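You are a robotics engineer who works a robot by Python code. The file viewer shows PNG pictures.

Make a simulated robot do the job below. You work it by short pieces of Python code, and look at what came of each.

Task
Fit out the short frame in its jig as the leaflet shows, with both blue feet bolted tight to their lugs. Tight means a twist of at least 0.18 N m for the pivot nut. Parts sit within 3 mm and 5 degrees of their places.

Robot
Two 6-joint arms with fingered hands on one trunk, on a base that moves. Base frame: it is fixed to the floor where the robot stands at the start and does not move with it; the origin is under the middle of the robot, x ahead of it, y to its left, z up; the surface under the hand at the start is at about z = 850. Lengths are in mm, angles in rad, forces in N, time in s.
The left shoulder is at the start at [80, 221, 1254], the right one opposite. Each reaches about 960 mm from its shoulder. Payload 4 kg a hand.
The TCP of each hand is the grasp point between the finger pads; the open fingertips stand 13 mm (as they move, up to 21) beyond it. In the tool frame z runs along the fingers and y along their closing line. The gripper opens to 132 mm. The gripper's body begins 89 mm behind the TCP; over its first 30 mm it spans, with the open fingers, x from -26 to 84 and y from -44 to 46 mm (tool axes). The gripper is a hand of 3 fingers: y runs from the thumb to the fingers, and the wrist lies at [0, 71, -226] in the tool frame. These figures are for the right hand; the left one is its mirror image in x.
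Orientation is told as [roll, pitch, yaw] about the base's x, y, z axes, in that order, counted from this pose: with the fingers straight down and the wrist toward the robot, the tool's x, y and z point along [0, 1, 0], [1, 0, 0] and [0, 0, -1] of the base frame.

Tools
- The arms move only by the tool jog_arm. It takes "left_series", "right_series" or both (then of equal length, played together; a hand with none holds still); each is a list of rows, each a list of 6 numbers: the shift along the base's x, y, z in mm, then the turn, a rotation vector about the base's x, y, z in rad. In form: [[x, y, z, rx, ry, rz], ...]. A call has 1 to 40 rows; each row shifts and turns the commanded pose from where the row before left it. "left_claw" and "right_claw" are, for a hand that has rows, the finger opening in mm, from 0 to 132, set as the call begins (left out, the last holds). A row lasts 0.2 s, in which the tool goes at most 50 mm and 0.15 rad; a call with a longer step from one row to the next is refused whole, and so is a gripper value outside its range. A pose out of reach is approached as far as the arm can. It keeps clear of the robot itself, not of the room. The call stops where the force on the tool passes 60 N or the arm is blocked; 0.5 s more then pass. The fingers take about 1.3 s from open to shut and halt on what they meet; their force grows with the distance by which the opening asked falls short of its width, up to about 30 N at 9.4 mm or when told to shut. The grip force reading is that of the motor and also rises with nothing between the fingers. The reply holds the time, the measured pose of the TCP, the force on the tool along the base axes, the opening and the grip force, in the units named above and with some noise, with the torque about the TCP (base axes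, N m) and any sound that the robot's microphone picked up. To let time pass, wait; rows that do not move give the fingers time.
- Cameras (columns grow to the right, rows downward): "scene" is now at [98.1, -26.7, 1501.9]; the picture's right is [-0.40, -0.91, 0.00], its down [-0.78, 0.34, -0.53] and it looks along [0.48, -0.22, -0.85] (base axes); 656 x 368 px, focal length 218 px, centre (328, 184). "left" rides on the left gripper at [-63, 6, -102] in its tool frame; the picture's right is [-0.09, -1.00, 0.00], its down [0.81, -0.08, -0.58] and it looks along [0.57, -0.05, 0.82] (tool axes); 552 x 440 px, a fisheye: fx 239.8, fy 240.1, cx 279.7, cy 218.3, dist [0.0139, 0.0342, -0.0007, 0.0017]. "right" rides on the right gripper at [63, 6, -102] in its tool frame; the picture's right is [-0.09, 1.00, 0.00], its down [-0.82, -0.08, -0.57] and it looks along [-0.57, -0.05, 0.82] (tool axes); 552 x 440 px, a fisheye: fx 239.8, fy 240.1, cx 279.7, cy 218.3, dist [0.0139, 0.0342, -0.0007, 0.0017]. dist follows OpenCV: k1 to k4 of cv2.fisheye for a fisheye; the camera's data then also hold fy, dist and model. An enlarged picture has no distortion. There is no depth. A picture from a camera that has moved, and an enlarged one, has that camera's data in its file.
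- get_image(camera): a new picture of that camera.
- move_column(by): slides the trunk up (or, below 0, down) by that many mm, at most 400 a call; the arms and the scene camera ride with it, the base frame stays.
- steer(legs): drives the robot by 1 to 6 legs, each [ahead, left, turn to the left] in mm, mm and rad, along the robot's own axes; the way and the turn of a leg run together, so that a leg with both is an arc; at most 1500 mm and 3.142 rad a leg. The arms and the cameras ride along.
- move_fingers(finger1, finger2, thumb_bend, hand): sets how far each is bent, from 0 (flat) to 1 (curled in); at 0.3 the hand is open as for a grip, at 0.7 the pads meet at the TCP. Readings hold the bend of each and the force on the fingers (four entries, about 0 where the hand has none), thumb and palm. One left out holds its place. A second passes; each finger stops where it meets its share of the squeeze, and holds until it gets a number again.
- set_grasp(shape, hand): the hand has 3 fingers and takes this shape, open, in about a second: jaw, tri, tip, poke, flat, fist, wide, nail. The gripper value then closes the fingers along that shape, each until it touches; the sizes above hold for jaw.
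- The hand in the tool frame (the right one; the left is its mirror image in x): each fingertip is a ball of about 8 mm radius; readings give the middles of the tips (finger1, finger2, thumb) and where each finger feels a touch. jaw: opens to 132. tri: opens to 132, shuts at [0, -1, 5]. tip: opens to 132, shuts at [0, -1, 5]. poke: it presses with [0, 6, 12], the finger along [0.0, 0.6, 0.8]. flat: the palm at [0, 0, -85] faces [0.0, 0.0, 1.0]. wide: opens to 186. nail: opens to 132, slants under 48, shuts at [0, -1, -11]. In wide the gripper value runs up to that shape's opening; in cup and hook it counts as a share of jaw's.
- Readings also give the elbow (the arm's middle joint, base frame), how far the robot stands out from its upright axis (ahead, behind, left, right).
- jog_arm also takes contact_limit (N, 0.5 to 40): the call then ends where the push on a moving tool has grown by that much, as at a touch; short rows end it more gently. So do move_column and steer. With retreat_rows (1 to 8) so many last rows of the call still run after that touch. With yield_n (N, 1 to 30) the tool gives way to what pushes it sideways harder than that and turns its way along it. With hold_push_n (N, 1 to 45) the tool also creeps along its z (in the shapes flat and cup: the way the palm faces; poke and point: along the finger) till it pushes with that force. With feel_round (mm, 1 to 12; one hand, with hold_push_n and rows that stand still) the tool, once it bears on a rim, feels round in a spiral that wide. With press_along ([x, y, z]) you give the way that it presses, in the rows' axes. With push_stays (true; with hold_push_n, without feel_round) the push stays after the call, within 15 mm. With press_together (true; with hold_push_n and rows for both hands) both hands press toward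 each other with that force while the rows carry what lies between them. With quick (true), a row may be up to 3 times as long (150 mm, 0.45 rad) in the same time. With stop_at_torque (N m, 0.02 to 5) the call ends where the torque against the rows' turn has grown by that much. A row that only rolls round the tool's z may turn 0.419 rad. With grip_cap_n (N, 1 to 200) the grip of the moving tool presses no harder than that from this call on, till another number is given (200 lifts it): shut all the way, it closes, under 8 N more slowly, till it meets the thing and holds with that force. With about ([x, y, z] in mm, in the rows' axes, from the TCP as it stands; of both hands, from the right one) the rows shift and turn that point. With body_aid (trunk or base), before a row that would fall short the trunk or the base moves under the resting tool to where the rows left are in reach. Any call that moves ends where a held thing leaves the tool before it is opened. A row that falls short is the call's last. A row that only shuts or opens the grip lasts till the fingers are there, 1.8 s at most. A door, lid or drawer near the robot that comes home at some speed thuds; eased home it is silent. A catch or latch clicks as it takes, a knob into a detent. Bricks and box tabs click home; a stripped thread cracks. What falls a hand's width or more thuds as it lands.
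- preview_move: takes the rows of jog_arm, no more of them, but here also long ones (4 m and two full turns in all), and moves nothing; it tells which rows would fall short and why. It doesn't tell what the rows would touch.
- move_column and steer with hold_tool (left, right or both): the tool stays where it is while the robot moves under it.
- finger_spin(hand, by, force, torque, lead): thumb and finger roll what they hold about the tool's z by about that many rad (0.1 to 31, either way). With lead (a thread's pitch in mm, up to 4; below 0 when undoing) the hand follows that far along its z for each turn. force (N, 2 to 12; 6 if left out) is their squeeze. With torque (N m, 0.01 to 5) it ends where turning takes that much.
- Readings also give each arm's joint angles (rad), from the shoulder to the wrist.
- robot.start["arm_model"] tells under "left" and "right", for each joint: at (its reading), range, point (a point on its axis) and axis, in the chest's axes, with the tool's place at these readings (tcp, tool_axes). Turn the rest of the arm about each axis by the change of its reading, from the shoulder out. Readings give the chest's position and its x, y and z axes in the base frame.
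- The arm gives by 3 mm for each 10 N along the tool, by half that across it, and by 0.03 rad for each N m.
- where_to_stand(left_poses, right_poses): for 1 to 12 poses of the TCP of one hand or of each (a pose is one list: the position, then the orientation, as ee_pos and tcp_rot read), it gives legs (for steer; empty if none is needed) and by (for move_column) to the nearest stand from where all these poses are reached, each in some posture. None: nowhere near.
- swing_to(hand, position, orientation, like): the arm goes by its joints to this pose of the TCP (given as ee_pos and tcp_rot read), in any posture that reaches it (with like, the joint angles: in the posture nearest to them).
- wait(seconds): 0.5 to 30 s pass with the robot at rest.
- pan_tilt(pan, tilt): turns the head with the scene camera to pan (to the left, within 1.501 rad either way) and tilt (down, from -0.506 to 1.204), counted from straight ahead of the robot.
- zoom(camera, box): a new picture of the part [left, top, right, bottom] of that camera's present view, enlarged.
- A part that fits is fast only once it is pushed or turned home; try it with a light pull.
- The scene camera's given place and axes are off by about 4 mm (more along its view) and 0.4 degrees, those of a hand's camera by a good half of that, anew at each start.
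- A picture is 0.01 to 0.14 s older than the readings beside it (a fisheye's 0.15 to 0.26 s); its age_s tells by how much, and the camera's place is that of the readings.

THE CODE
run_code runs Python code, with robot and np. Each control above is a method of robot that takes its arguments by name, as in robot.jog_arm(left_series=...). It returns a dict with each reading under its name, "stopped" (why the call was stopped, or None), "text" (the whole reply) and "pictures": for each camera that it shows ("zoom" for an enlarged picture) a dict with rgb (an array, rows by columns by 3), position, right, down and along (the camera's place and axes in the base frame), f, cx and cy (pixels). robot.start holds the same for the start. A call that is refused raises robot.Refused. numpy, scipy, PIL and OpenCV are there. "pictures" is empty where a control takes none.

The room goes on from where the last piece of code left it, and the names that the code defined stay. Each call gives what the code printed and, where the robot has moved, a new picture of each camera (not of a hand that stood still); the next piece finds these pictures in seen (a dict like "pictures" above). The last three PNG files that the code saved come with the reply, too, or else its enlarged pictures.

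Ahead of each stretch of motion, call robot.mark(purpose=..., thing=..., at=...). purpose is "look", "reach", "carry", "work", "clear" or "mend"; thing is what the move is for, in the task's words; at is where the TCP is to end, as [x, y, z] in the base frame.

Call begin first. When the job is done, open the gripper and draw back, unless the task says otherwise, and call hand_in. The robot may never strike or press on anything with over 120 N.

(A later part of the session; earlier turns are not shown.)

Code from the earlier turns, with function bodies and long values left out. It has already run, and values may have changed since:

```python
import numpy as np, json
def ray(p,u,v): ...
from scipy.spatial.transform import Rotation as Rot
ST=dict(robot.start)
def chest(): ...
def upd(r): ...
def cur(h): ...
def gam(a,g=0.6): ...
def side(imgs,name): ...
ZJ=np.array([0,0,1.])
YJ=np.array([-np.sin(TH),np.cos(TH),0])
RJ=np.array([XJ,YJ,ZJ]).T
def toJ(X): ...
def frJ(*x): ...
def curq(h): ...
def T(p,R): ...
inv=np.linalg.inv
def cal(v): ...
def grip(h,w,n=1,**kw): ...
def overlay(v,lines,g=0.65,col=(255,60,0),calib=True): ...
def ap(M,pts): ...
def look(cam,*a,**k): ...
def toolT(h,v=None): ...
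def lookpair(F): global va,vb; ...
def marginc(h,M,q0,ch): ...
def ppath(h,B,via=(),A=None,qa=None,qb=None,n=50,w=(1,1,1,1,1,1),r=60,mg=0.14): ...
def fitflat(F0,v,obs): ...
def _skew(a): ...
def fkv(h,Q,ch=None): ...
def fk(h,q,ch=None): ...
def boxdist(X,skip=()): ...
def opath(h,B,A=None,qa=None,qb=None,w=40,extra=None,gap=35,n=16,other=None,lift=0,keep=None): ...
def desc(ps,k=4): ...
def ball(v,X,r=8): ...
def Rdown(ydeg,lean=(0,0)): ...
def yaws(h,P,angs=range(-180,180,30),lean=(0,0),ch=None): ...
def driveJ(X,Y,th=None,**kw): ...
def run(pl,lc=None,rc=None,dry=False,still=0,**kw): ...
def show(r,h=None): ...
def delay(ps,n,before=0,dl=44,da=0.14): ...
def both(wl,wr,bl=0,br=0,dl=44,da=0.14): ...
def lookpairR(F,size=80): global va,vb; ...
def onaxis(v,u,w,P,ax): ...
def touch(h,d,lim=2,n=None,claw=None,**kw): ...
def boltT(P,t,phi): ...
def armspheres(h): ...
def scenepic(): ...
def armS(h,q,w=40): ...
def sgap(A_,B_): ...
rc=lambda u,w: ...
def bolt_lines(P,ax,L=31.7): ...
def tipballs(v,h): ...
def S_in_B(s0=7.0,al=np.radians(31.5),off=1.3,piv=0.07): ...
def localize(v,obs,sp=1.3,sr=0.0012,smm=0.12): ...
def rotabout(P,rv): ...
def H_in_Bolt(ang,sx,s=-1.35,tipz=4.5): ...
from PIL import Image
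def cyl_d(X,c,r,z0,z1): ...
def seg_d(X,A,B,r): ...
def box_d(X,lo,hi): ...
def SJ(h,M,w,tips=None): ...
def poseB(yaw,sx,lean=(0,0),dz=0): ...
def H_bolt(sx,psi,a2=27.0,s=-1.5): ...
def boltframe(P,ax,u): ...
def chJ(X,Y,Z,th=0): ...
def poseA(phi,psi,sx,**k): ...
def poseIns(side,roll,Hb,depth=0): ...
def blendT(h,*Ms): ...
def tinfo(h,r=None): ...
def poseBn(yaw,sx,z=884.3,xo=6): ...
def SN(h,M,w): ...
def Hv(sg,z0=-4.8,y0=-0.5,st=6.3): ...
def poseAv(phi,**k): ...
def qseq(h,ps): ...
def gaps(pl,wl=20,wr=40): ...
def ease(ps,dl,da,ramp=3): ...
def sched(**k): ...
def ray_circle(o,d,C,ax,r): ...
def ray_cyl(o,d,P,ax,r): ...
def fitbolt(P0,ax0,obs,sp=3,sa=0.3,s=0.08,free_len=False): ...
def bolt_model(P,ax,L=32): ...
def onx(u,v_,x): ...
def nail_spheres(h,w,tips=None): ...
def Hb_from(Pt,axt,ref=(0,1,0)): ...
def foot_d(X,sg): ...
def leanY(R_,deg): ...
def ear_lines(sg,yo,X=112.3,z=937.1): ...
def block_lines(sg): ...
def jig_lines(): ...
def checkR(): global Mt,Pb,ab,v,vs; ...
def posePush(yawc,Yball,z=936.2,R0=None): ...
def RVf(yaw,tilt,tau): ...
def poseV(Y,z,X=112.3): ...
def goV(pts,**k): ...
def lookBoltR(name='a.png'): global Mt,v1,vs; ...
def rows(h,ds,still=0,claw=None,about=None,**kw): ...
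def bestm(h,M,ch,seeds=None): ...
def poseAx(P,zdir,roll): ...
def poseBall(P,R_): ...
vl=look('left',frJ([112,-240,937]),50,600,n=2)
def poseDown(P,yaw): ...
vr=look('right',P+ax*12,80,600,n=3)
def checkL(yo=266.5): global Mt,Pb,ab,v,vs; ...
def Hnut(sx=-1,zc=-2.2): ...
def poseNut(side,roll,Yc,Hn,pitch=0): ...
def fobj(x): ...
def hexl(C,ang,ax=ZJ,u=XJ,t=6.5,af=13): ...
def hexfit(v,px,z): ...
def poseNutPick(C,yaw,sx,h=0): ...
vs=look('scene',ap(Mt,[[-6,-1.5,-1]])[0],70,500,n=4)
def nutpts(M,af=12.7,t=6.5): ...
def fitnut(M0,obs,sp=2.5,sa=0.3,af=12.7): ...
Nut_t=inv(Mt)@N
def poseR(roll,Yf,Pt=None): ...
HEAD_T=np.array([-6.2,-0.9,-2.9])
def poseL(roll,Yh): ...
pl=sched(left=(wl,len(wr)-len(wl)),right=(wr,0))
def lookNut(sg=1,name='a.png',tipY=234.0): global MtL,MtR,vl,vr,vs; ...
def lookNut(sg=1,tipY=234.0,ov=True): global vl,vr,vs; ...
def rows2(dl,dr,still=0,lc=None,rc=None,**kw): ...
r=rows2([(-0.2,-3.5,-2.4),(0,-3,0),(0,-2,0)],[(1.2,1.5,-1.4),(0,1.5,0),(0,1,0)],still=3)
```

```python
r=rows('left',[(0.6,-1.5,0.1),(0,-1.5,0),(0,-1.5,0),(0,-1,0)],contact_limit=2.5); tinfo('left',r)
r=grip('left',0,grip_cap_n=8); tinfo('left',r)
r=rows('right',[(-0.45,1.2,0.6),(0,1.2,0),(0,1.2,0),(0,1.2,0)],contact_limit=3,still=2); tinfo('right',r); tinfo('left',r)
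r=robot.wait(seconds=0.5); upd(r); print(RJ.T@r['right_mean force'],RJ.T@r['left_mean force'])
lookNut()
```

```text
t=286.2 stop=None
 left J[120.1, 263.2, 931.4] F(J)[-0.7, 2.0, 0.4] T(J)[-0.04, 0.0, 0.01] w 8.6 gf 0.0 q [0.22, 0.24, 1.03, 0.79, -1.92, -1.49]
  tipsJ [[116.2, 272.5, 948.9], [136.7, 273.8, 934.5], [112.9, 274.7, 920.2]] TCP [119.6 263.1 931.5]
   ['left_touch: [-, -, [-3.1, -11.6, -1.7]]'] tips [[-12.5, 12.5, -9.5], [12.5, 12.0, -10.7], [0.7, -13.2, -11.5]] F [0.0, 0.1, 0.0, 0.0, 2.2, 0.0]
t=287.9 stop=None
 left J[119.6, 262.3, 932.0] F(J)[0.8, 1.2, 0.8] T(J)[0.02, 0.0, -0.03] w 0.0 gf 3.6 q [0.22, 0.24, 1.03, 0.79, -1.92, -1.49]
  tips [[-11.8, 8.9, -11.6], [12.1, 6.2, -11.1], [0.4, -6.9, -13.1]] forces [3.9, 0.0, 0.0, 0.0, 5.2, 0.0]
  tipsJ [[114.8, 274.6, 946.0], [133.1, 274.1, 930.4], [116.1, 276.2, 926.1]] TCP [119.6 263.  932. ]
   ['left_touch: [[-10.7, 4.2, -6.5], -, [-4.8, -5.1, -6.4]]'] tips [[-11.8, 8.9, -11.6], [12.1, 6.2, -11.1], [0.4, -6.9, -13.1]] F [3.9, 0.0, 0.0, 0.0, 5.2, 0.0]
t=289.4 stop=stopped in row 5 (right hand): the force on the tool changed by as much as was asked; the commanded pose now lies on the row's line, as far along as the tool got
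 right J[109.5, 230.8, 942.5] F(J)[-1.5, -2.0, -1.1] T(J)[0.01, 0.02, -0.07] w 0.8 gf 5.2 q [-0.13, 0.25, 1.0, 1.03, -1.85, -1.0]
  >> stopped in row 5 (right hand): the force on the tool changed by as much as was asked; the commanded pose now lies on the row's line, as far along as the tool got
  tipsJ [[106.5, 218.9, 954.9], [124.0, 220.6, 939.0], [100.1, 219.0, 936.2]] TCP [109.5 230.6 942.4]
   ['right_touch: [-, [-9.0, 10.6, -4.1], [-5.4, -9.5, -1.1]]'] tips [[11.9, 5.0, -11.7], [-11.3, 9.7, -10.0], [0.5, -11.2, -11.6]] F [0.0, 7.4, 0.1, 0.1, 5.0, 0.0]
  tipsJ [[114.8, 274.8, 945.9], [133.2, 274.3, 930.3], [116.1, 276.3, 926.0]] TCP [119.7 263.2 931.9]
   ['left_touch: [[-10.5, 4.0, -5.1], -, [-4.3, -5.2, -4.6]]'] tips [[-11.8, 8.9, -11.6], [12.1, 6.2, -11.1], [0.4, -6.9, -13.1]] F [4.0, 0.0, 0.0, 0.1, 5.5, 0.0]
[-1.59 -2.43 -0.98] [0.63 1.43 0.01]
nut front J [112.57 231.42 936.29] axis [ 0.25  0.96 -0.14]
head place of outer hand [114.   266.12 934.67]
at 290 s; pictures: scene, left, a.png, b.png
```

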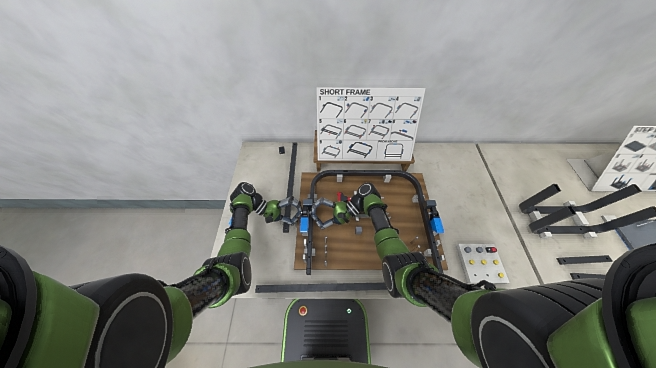

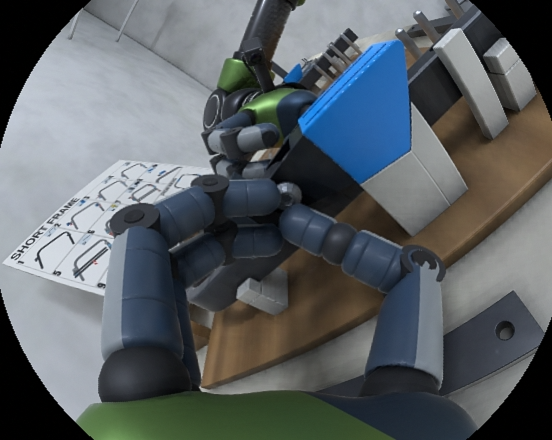

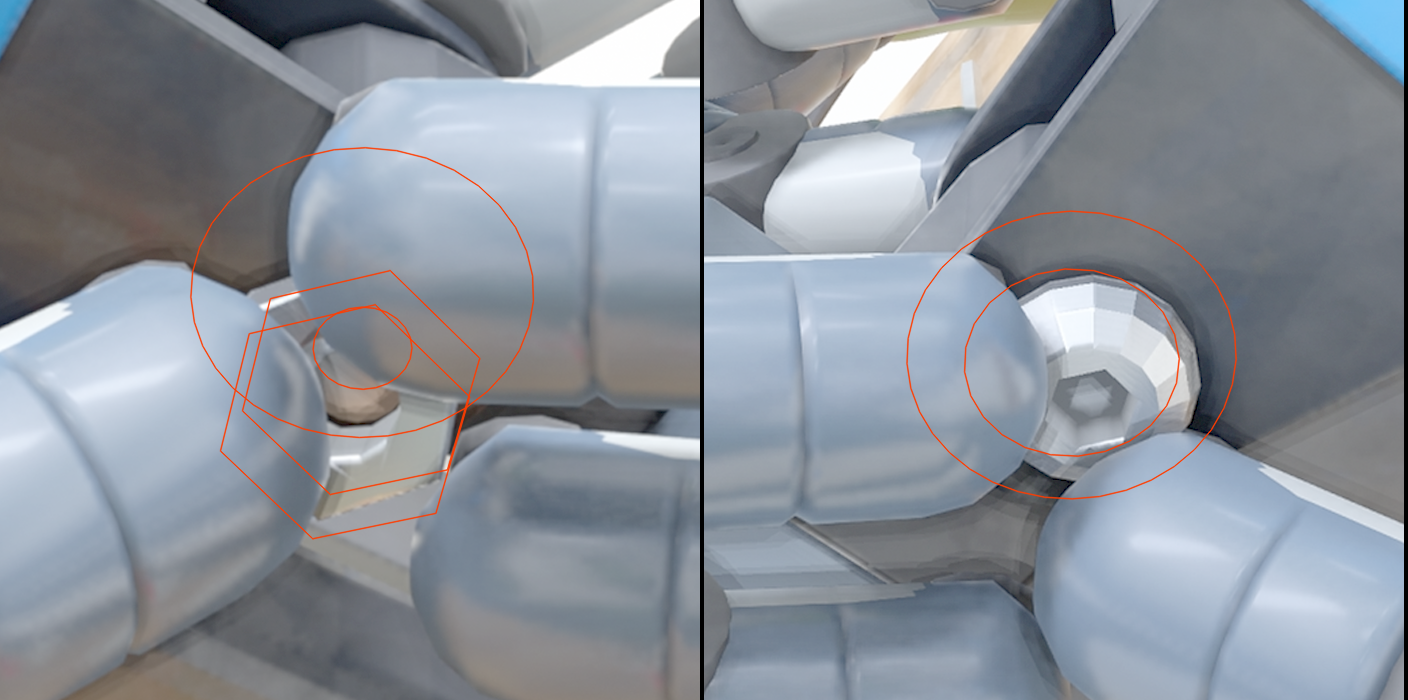

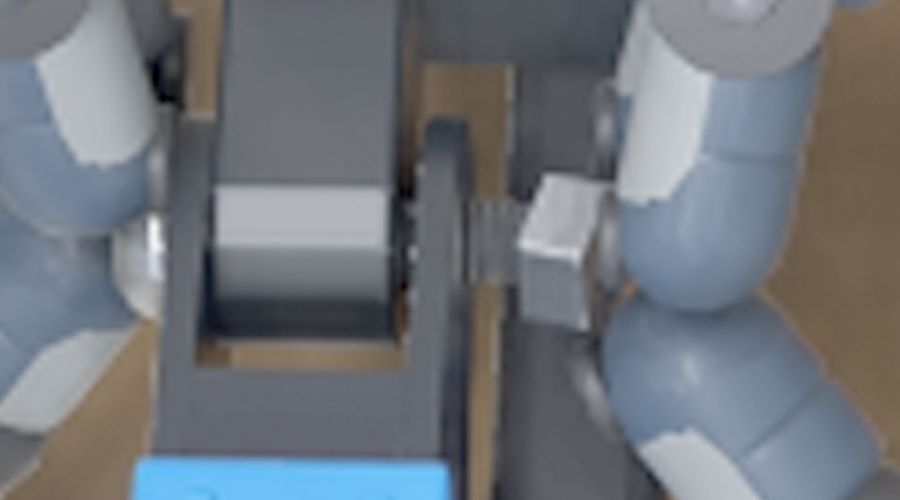

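```python
Mt=toolT('right'); NutC_t=np.array([-6,-1.2,0.3]); Cn=ap(Mt,[NutC_t])[0]; print(toJ(Cn))
def clr(M,h='right',w=4,sg=1,off=(0,1.9,0)):
    X,r_=SN(h,M,w); d=foot_d(X+np.array(off)*[1,sg,1],sg)-r_; return np.array([d[:14].min(),d[14:28].min(),d[28:42].min()]).round(1),round((X[42:,2]-r_[42:]).min())
print('now',clr(Mt))
ut=np.array([-0.3,0.95,0])
def rotN(dro,tilt,adv=0,yaw=0):
    R1=Rot.from_rotvec(-YJ*np.radians(dro)).as_matrix()@Mt[:3,:3]; R1=R1@Rot.from_rotvec(-ut*np.radians(tilt)).as_matrix(); R1=Rot.from_rotvec(ZJ*np.radians(yaw)).as_matrix()@R1
    return T(Cn+YJ*adv-R1@NutC_t,R1)
for dro in(0,10,20,30):
    for tilt in(0,10,20):
        M=rotN(dro,tilt,3); print(dro,tilt,(RJ.T@M[:3,2]).round(2),clr(M),marginc('right',M,curq('right'),chest())[0])
```

```text
[111.95 230.76 936.84]
now (array([11.7,  1.3,  4.4]), 903)
0 0 [ 0.  1. -0.] (array([ 9.9, -1.1,  2.7]), 903) 0.17
0 10 [ 0.06  0.98 -0.16] (array([ 9.3, -0.8,  5.3]), 920) 0.18
0 20 [ 0.11  0.94 -0.32] (array([ 7.3, -1.4,  7.1]), 938) 0.18
10 0 [ 0.  1. -0.] (array([10.9, -0.1,  0.4]), 899) 0.25
10 10 [ 0.08  0.98 -0.15] (array([8.5, 0.2, 2.5]), 916) 0.27
10 20 [ 0.16  0.94 -0.3 ] (array([6.3, 0.3, 4.5]), 932) 0.29
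20 0 [ 0.  1. -0.] (array([10.2,  1.2, -1.6]), 896) 0.33
20 10 [ 0.11  0.98 -0.14] (array([7.4, 2.2, 0.1]), 911) 0.37
20 20 [ 0.21  0.94 -0.27] (array([4.8, 3. , 1.5]), 925) 0.41
30 0 [0. 1. 0.] (array([ 9.4,  3.3, -3. ]), 893) 0.43
30 10 [ 0.13  0.98 -0.11] (array([ 6.2,  4.9, -2. ]), 906) 0.49
30 20 [ 0.26  0.94 -0.23] (array([ 3.1,  6.6, -0.9]), 918) 0.42
at 290 s; pictures: none, as the robot has not moved
```

```python
M2n=rotN(17,17,-2); rv=RJ.T@Rot.from_matrix(M2n[:3,:3]@Mt[:3,:3].T).as_rotvec(); print(rv)
Cm=cur('right')[0]+Mt[:3,:3]@NutC_t
r=rows('right',[(0,-2.2,0)]+[(0,0,0,*(rv/4))]*4,about=Cm,still=3); tinfo('right',r)
lookNut()
```

```text
[-0.26 -0.29 -0.13]
t=291.9 stop=None
 right J[107.5, 231.1, 941.3] F(J)[0.7, 0.0, -0.3] T(J)[-0.02, -0.0, -0.02] w 0.4 gf 5.5 q [-0.18, 0.04, 1.47, 0.8, -1.66, -0.85]
  tipsJ [[99.3, 223.6, 955.1], [121.3, 220.2, 944.8], [99.2, 219.1, 937.0]] TCP [107.5 231.1 941.7]
   ['right_touch: [-, [-7.1, 5.9, -2.1], [-5.2, -8.2, -2.7]]'] tips [[11.9, 5.0, -11.7], [-11.9, 10.0, -8.8], [0.5, -9.7, -11.8]] F [0.0, 4.2, 0.1, 0.1, 4.0, 0.1]
nut front J [112.27 230.04 936.75] axis [ 0.44  0.85 -0.28]
head place of outer hand [114.34 266.35 935.27]
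at 292 s; pictures: scene, right, a.png, b.png
```

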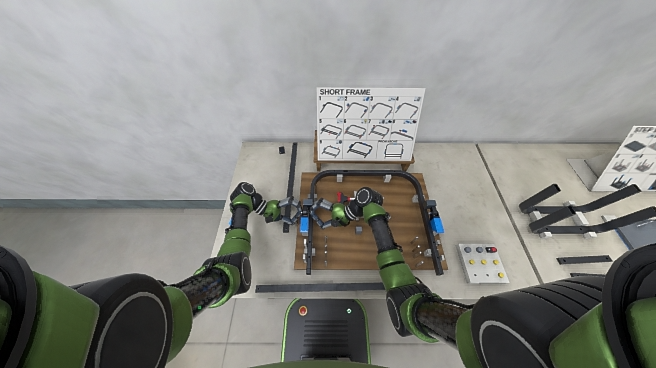

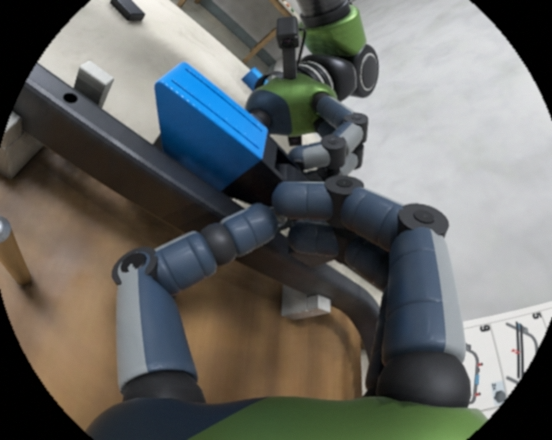

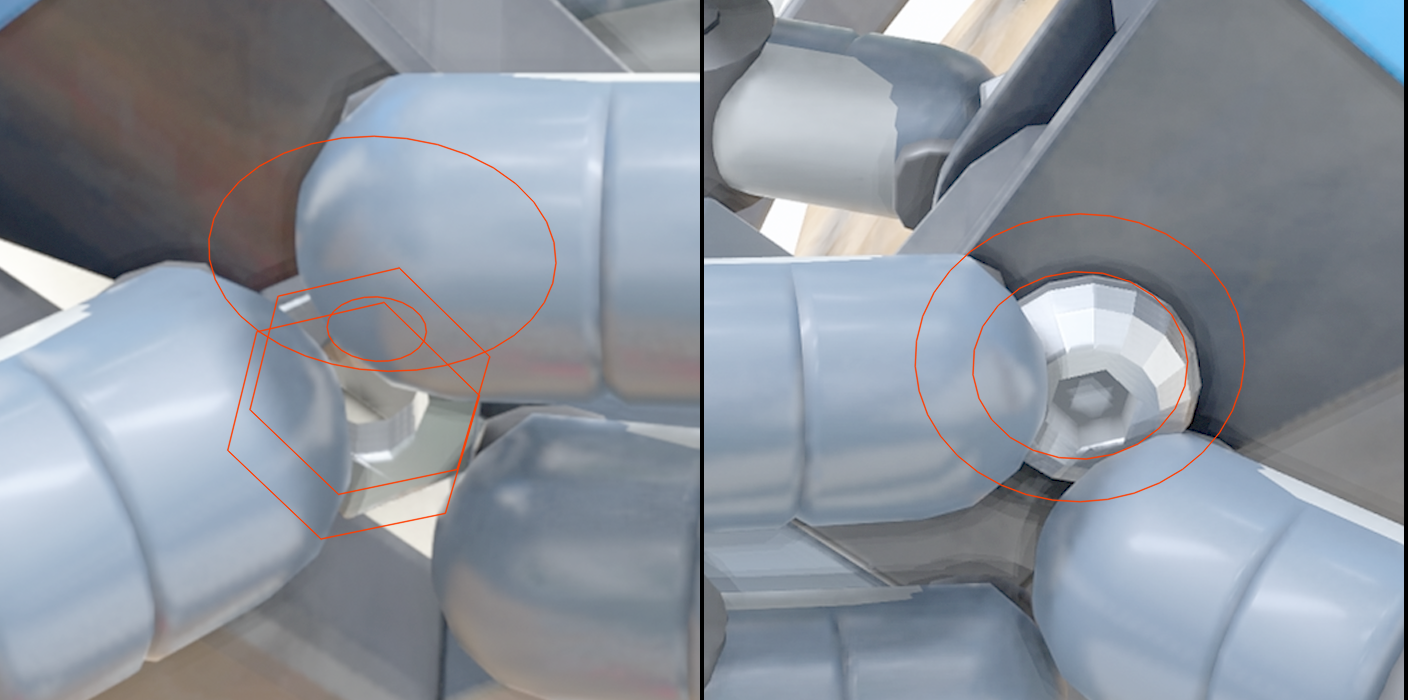

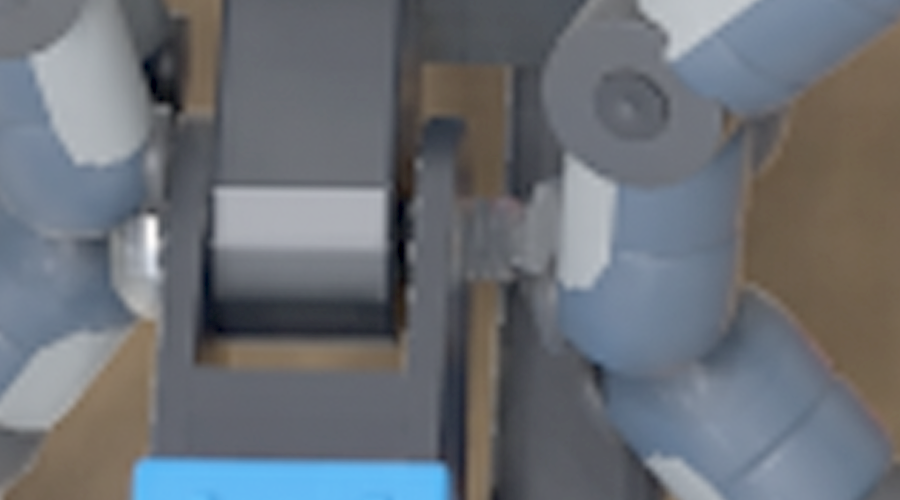

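```python
r=rows('right',[(0.9,1.0,0.3),(0,1,0),(0,1,0),(0,0.8,0)],contact_limit=3,still=2); tinfo('right',r)
r=robot.wait(seconds=0.5); upd(r); print(RJ.T@r['right_mean force'],RJ.T@r['left_mean force'])
lookNut(ov=False)
vq=look('left',frJ([112.3,235,937]),45,700,n=3); Image.fromarray(gam(vq['rgb'],0.45)).save('c.png')
```

```text
t=293.3 stop=stopped in row 5 (right hand): the force on the tool changed by as much as was asked; the commanded pose now lies on the row's line, as far along as the tool got
 right J[107.3, 234.4, 942.6] F(J)[-0.2, -1.6, 0.5] T(J)[0.01, 0.0, -0.05] w 0.9 gf 5.2 q [-0.19, 0.04, 1.47, 0.8, -1.65, -0.84]
  >> stopped in row 5 (right hand): the force on the tool changed by as much as was asked; the commanded pose now lies on the row's line, as far along as the tool got
  tipsJ [[99.1, 226.3, 955.9], [120.8, 221.7, 946.4], [99.0, 221.9, 937.9]] TCP [107.3 233.9 942.5]
   ['right_touch: [-, [-8.0, 6.4, -3.2], [-5.0, -8.1, -1.7]]'] tips [[11.9, 5.0, -11.7], [-11.6, 10.3, -10.3], [0.5, -9.7, -11.8]] F [0.0, 5.1, 0.0, 0.1, 4.5, 0.1]
[ 0.04 -1.18 -0.17] [ 0.24  0.94 -0.07]
nut front J [112.09 232.83 937.62] axis [ 0.44  0.85 -0.28]
head place of outer hand [114.23 266.24 935.56]
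at 294 s; pictures: scene, a.png, b.png, c.png
```

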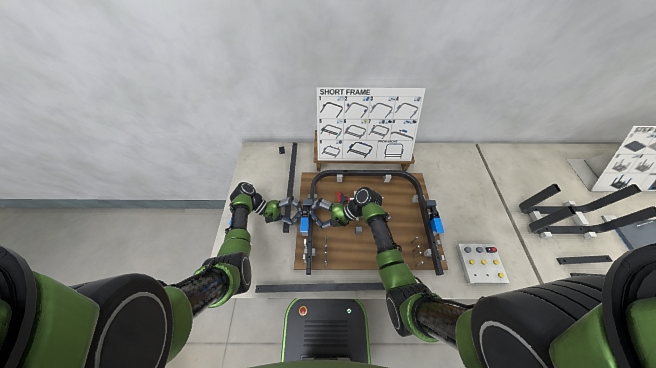

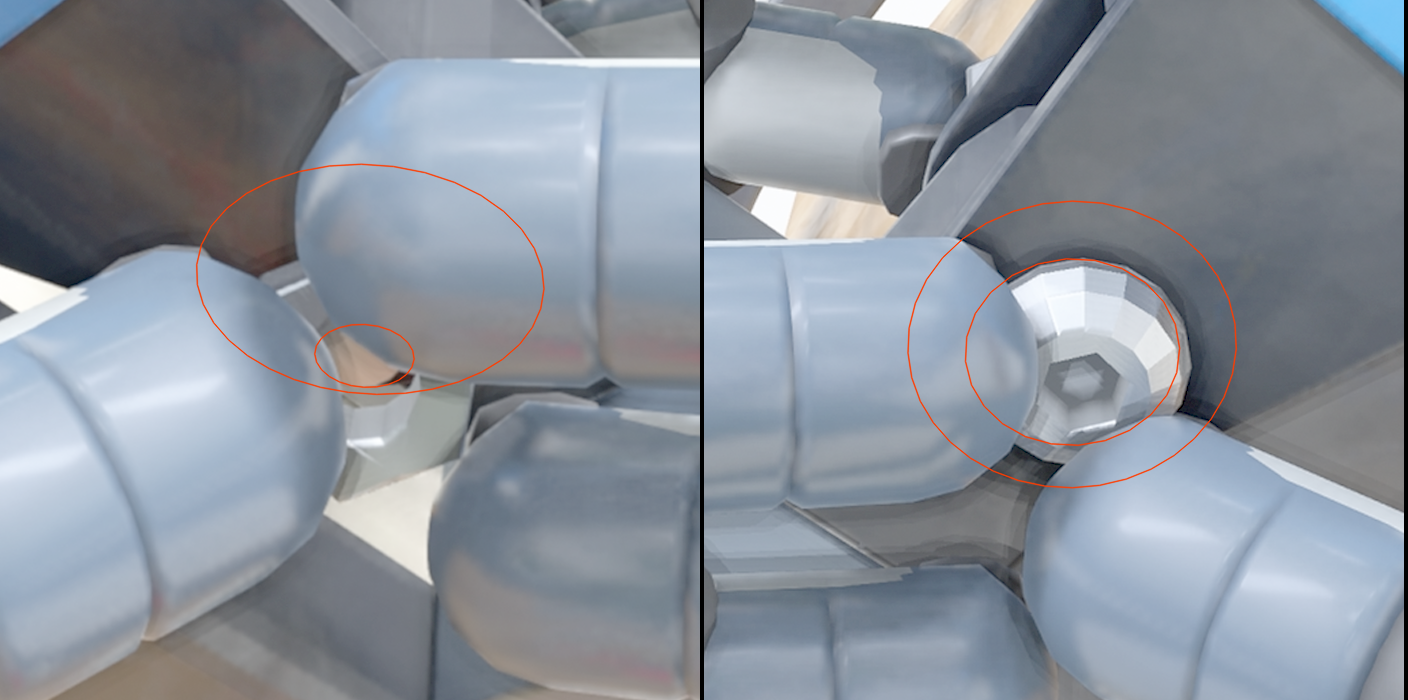

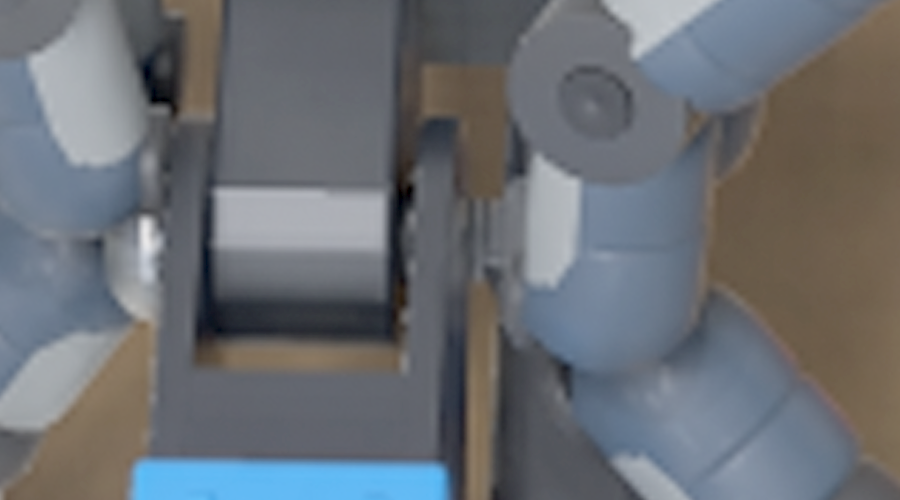

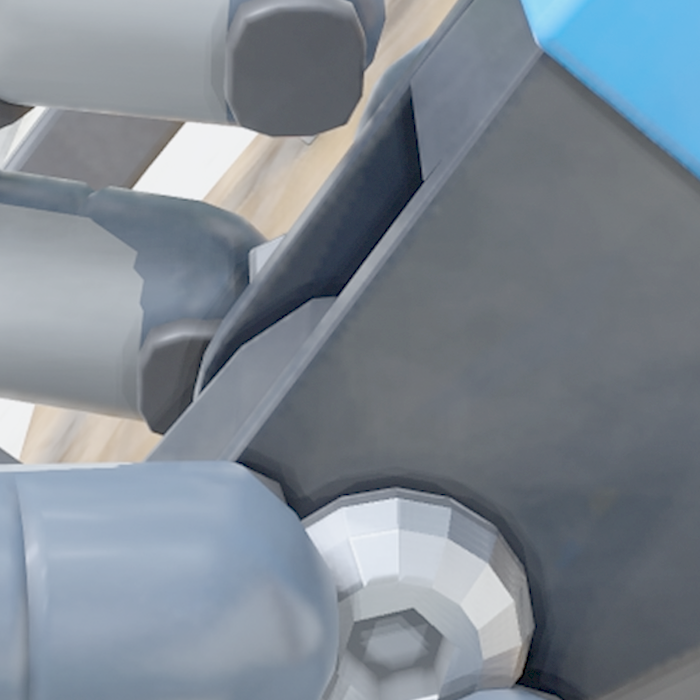

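```python
Mt=toolT('right'); v2=look('right',ap(Mt,[[-5,-1.5,0]])[0],24,900,n=5)
vs=look('scene',frJ([112,234,937]),40,700,n=8)
side([gam(v2['rgb'],0.55),gam(vs['rgb'],0.5)],'a.png')
```

```text
at 294 s; pictures: a.png
```

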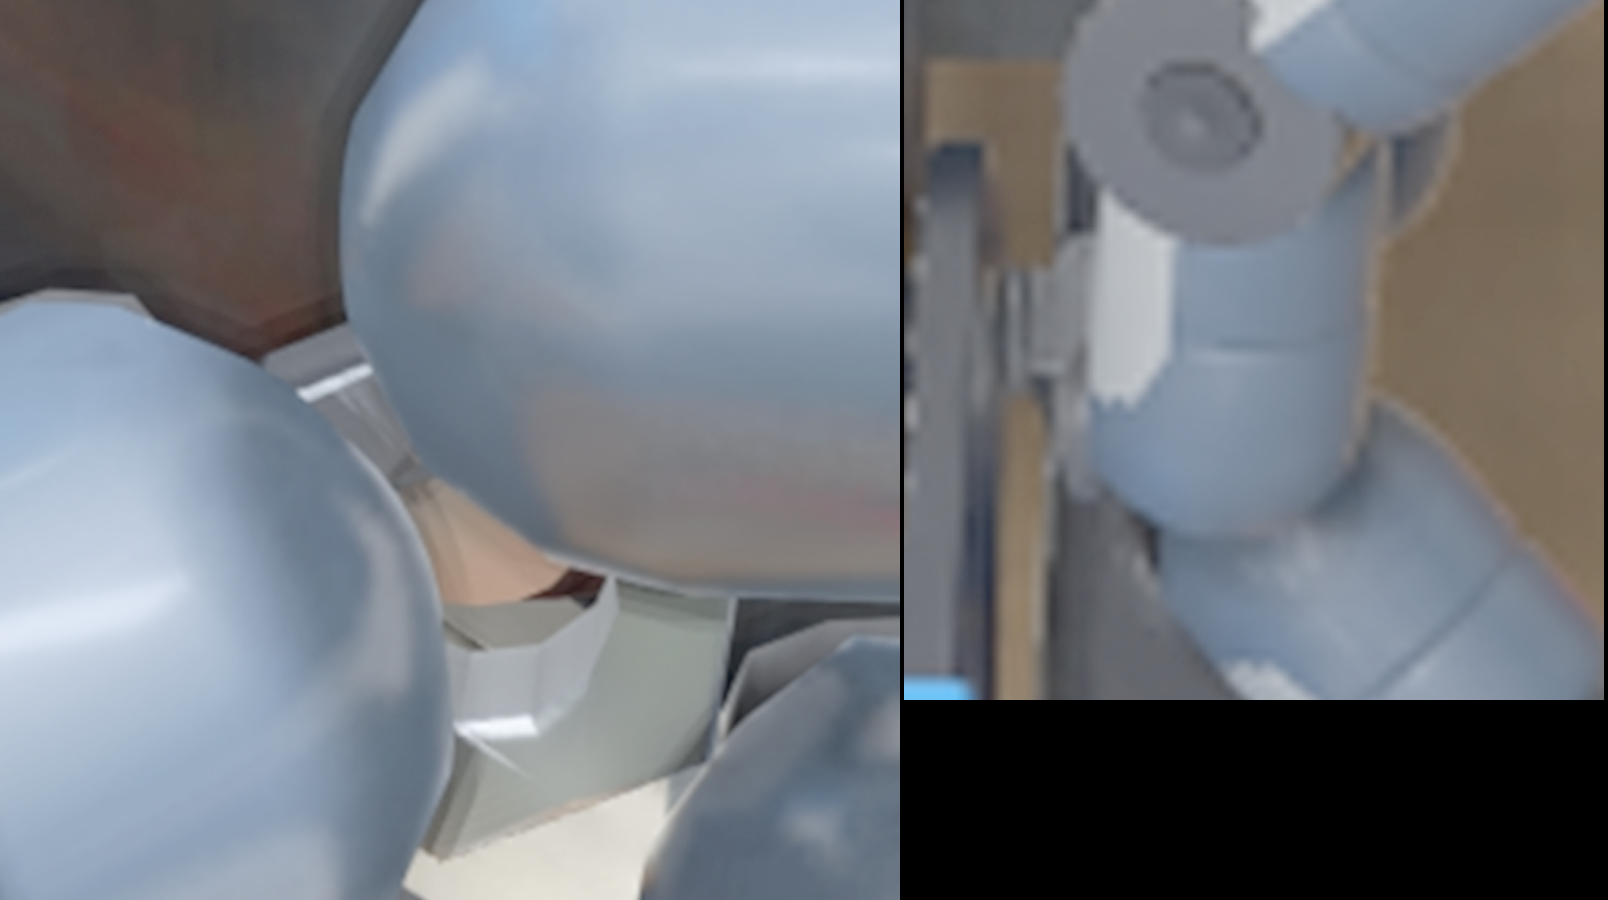

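```python
c2=cal(v2)
obs=[(c2,'v',(0,-3.25),[(703,764)],0.2),(c2,'v',(1,-3.25),[(438,859)],0.1),(c2,'e',(5,-3.25),[(735,605),(722,700)],0.12),(c2,'e',(3,-3.25),[(305,393),(370,370)],0.12),(c2,'e',(2,-3.25),[],0.1),
     (c2,'e',(3,3.25),[(272,357),(345,325)],0.15),(c2,'c',(3.25,3.4),[(450,643),(480,650),(540,645),(595,602)],0.12),(c2,'c',(-3.25,3.8),[(460,728),(535,730),(585,690),(618,605),(410,460)],0.25)]
N0=Mt@Nut_t@T([0,0,2],np.eye(3)); N=fitnut(N0,obs,sp=1.0); Nt2=inv(Mt)@N; print(Nt2.round(2)); print('centre J',toJ(N[:3,3]).round(1),'axis J',(RJ.T@N[:3,2]).round(2))
o,d=ray(c2,490,603); print('tip lower edge on Y=232.3:',toJ(o+d*(232.3-toJ(o)[1])/(RJ.T@d)[1]).round(1))
Image.fromarray(overlay(v2,nutpts(N)+bolt_model(frJ([112.3,264.3,937.1]),-YJ)[-1:],g=0.55)).save('a.png')
```

```text
res [ 0.3 -0.3  0.1  0.  -0.2 -0.1 -0.   0.9 -0.2 -0.3  0.3  1.2  0.2  0.2  0.7  0.1 -0.2  0.6 -0.4 -1.5  0.1] sd [0.07 0.25 0.63 0.02 0.02 0.02]
[[-0.23 -0.91 -0.35 -5.77]
 [ 0.97 -0.25  0.   -1.23]
 [-0.09 -0.34  0.94 -0.44]
 [ 0.    0.    0.    1.  ]]
centre J [110.9 231.8 938.4] axis J [ 0.43  0.8  -0.41]
tip lower edge on Y=232.3: [112.8 232.3 936.6]
at 294 s; pictures: a.png
```

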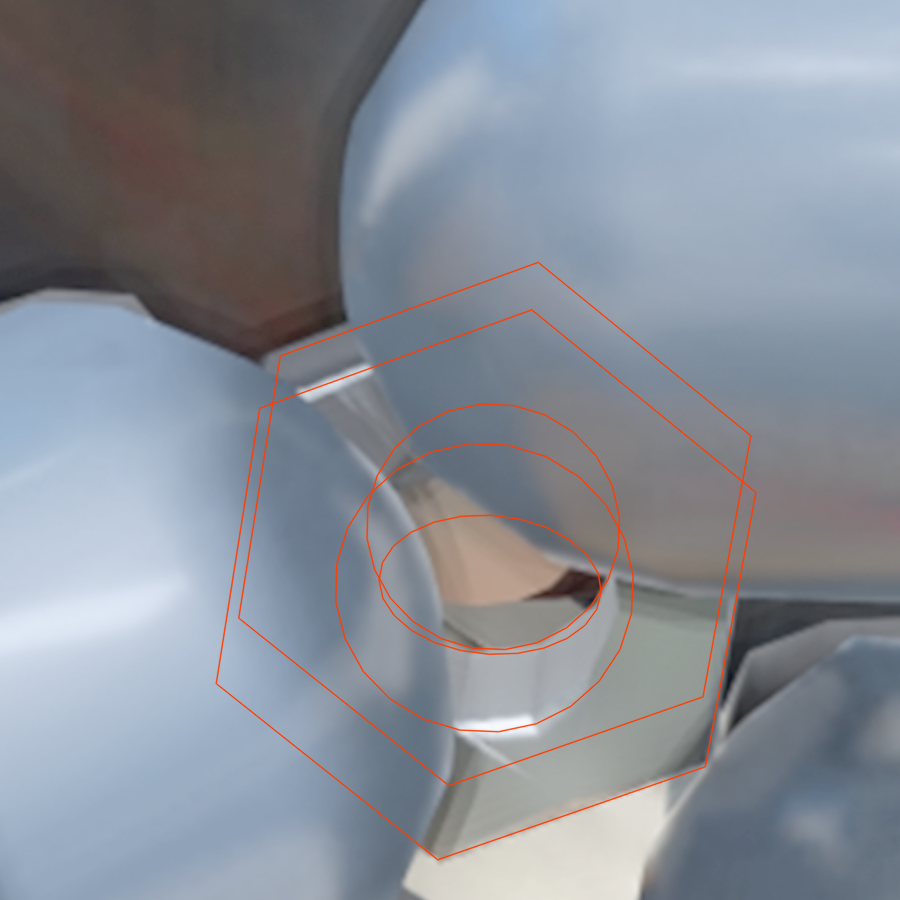

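```python
def zoomNut(h='right',sg=1):
    global v2,vs,Mt
    Mt=toolT(h); v2=look(h,ap(Mt,[[-5*sg,-1.5,0]])[0],24,900,n=4); vs=look('scene',frJ([112,sg*244,937]),50,700,n=6)
    side([gam(v2['rgb'],0.55),gam(vs['rgb'],0.5)],'a.png')
r=rows('right',[(0.9,0.5,-0.7),(0.9,0.4,-0.7)],still=3); tinfo('right',r); print(RJ.T@r['right_mean force'])
zoomNut()
```

```text
t=294.9 stop=None
 right J[107.4, 234.2, 941.9] F(J)[-2.6, -2.6, 1.9] T(J)[-0.01, -0.09, -0.06] w 1.0 gf 4.9 q [-0.19, 0.04, 1.46, 0.8, -1.65, -0.85]
  tipsJ [[99.8, 226.3, 955.3], [121.5, 221.6, 945.8], [99.7, 221.9, 937.3]] TCP [108.  233.8 941.9]
   ['right_touch: [-, [-10.7, 14.6, -4.1], [-5.3, -7.7, -2.3]]'] tips [[11.9, 5.0, -11.7], [-11.6, 10.3, -10.3], [0.5, -9.7, -11.8]] F [0.0, 8.4, 0.0, 0.0, 4.9, 0.0]
[-1.99 -2.87  1.82]
at 295 s; pictures: scene, a.png
```

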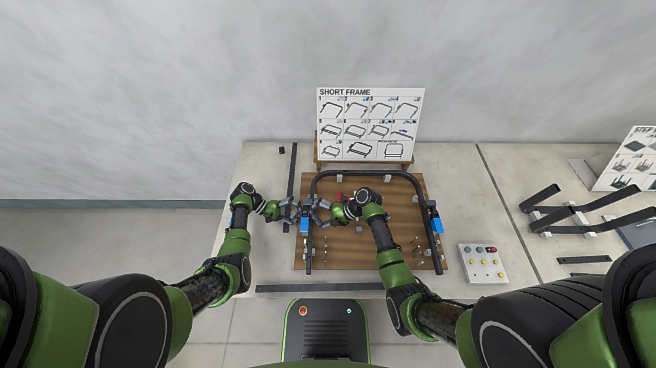

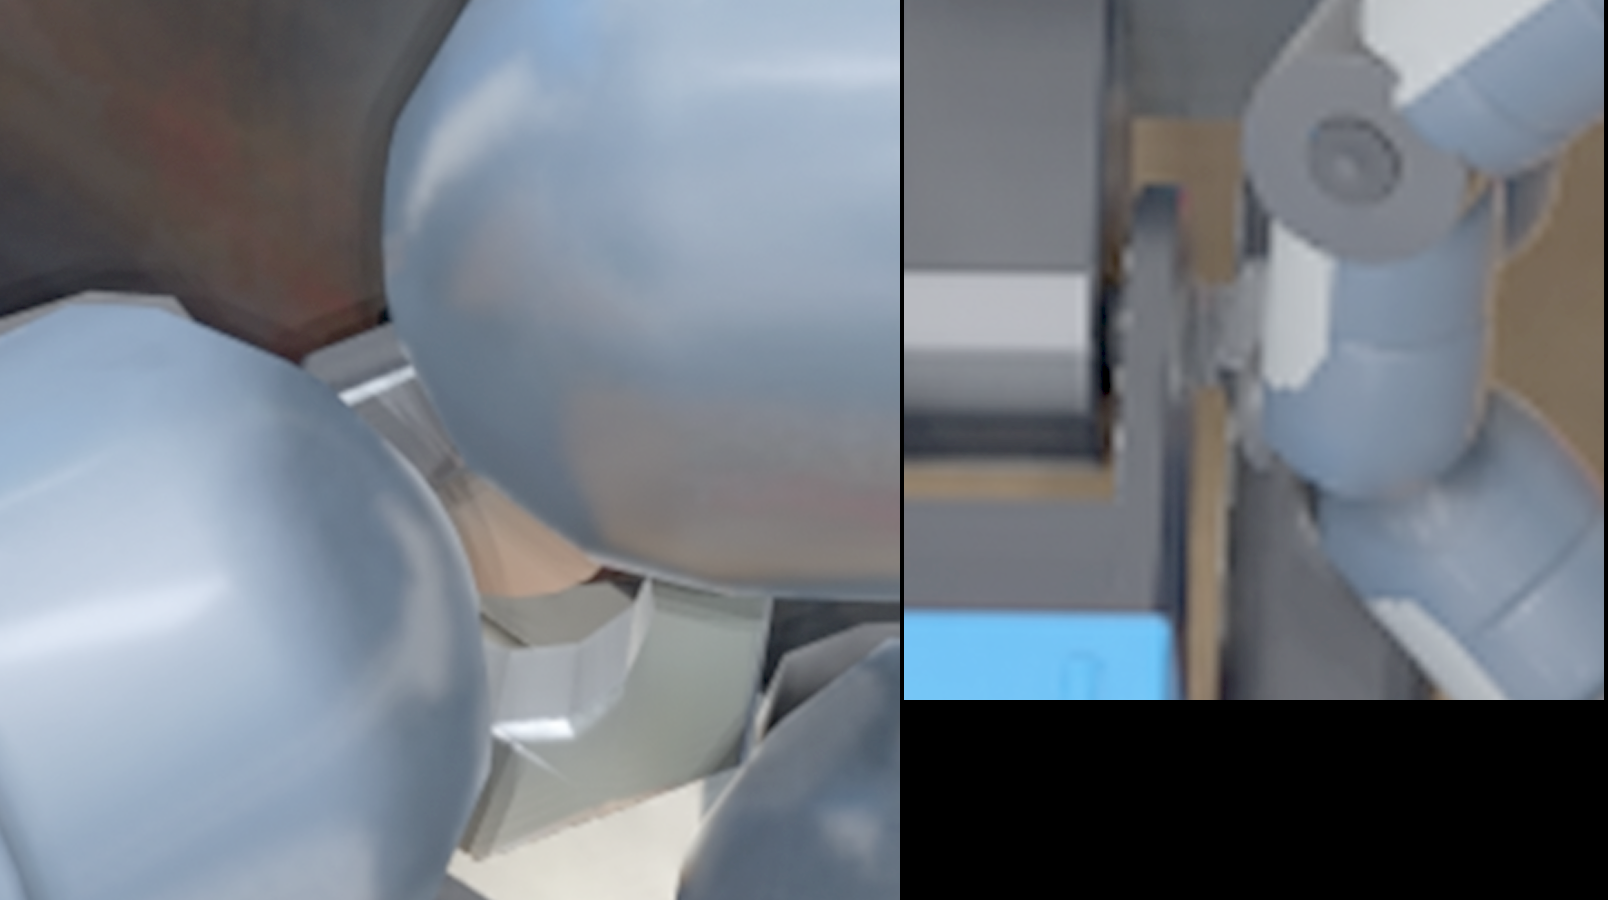

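```python
zoomNut('right',1)
v=look('scene',frJ([112,240,930]),160,900,n=3); Image.fromarray(gam(v['rgb'],0.6)).save('b.png')
print(ST['text'])
```

```text
time_s: 294.9
left_ee_pos: [602.0, 1.4, 932.9]
left_tcp_rot: [-1.565, -0.98, -0.149]
left_contact_force: [0.2, 1.3, -1.3]
left_mean force: [0.91, 1.17, -0.1]
left_torque: [0.02, 0.03, -0.01]
left_width: 0.0
left_finger_force: 3.4
left_shape: nail
left_bend: [0.74, 0.76, 0.59]
left_finger forces: [3.9, 0.1, 0.1, 0.1, 4.0, 0.0]
left_fingertips: [[-11.8, 8.9, -11.6], [12.1, 6.2, -11.1], [-0.2, -7.5, -12.8]]
left_touch: [[-12.6, 4.3, -5.2], -, [-4.8, -6.1, -6.7]]
left_joint angles: [0.22, 0.244, 0.0, 1.028, 0.785, -1.915, -1.492]
left_elbow: [356.1, 192.9, 1129.9]
right_ee_pos: [585.5, -25.0, 941.9]
right_tcp_rot: [1.185, -0.911, -0.007]
right_contact_force: [-2.9, -2.2, 1.9]
right_mean force: [-2.38, -2.56, 1.82]
right_torque: [-0.02, -0.09, -0.06]
right_width: 1.0
right_finger_force: 4.9
right_shape: nail
right_bend: [0.76, 0.73, 0.57]
right_finger forces: [0.0, 8.4, 0.0, 0.0, 4.9, 0.0]
right_fingertips: [[11.9, 5.0, -11.7], [-11.6, 10.3, -10.3], [0.5, -9.7, -11.8]]
right_touch: [-, [-10.7, 14.6, -4.1], [-5.3, -7.7, -2.3]]
right_joint angles: [-0.188, 0.042, 0.0, 1.463, 0.805, -1.648, -0.846]
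right_elbow: [219.5, -250.7, 1112.0]
right joints allow a turn about the tool's z of: [4.014, -1.92]
trunk travel left (down, up): [-737.0, 103.0]
robot x, y, heading: [122.3, -24.1, -0.137]
stands out: [576.0, 290.0, 376.0, 305.0]
chest position: [122.7, -22.9, 1485.0]
chest axes: [[0.9902, -0.1399, -0.0017], [0.1399, 0.9902, -0.0001], [0.0017, -0.0001, 1.0]]
head pan, tilt: [0.0, 1.009]
at 295 s; pictures: a.png, b.png
```

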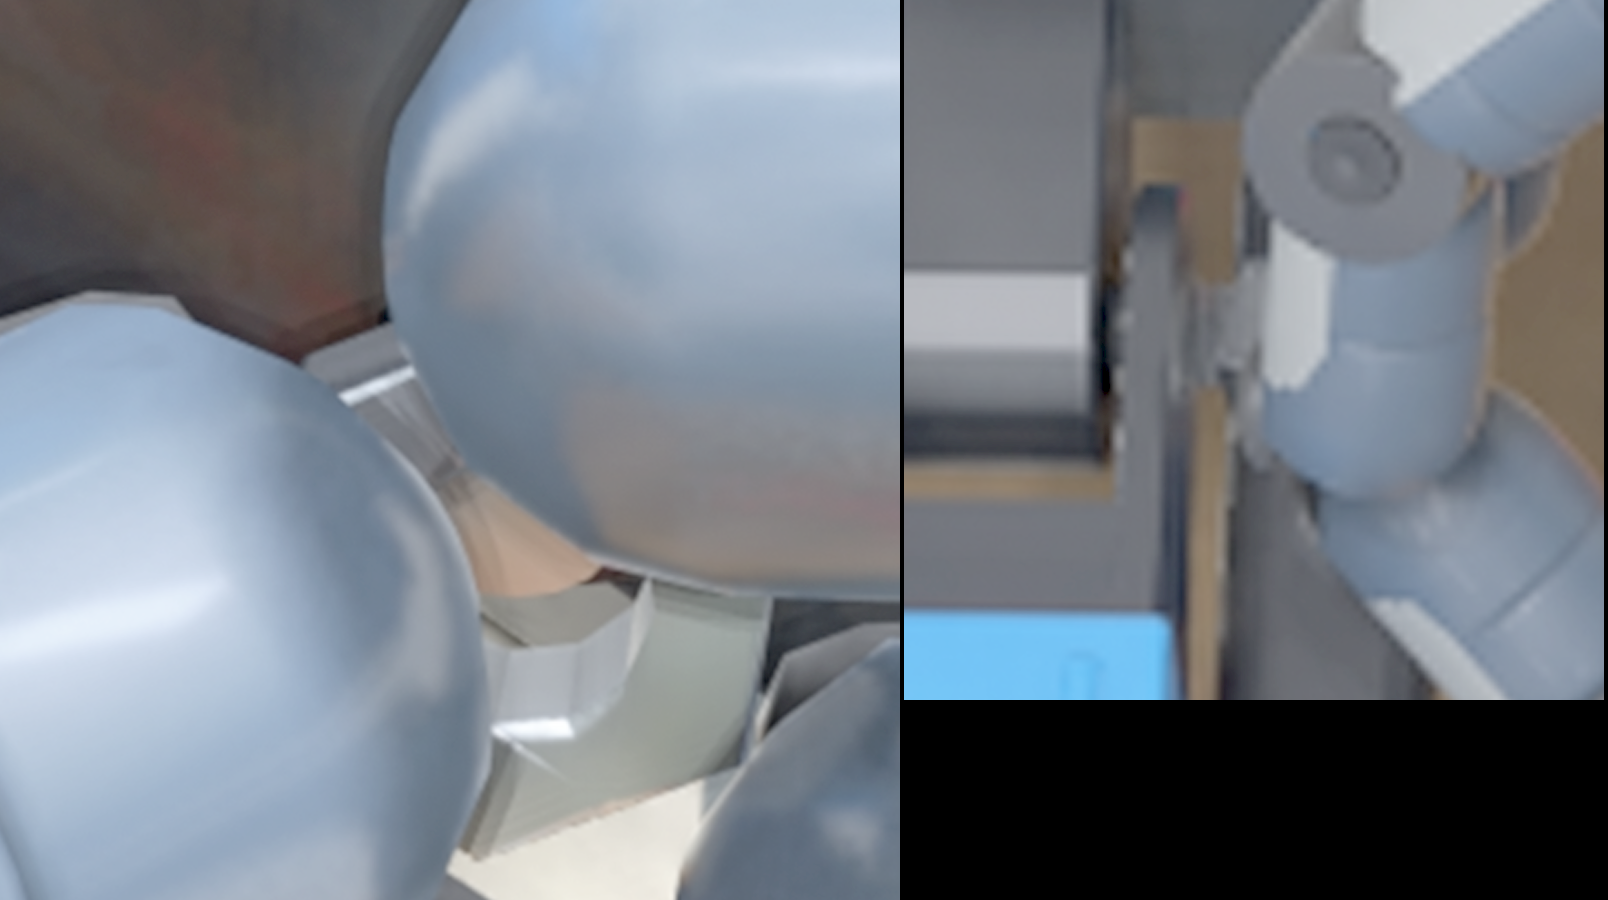

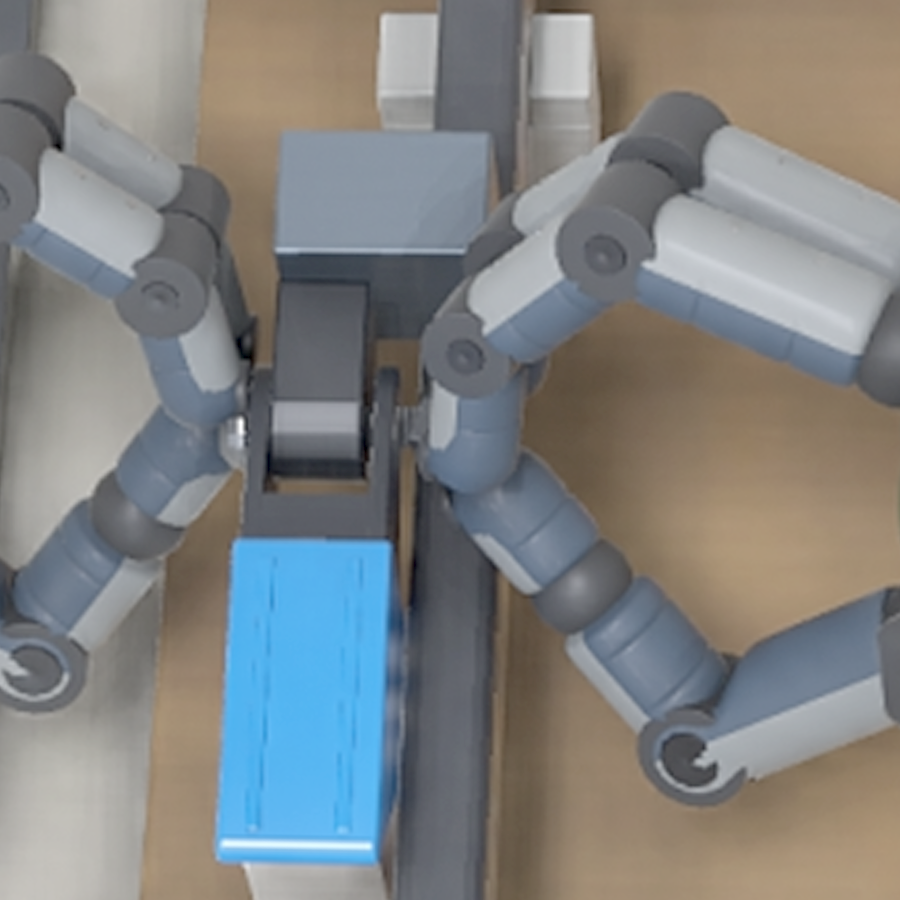

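```python
Mt=toolT('right')
vr=look('right',frJ([118,236,937]),110,900,n=4); vs=look('scene',frJ([116,232,937]),80,900,n=6)
bl=bolt_model(frJ([112.3,233.3+32,937.1]),-YJ)
L=block_lines(1)+ear_lines(1,265.3)+bl[-1:]
side([overlay(vr,L,g=0.55),overlay(vs,L+tipballs(cal(vs),'right'),g=0.55)],'a.png')
print('tool J',toJ(Mt[:3,3]).round(2),(RJ.T@Mt[:3,:3]).round(3))
print('Nut_t',Nut_t.round(2))
print(clr(Mt),clr(Mt,off=(0,0,0)))
```

```text
tool J [108.03 233.83 941.92] [[-0.78  0.61  0.17]
 [ 0.28  0.08  0.96]
 [ 0.57  0.79 -0.23]]
Nut_t [[-0.29 -0.92 -0.26 -5.96]
 [ 0.94 -0.32  0.12 -1.41]
 [-0.19 -0.21  0.96 -2.15]
 [ 0.    0.    0.    1.  ]]
(array([7.6, 3. , 3.2]), 922) (array([9. , 4.4, 4.1]), 922)
at 295 s; pictures: a.png
```

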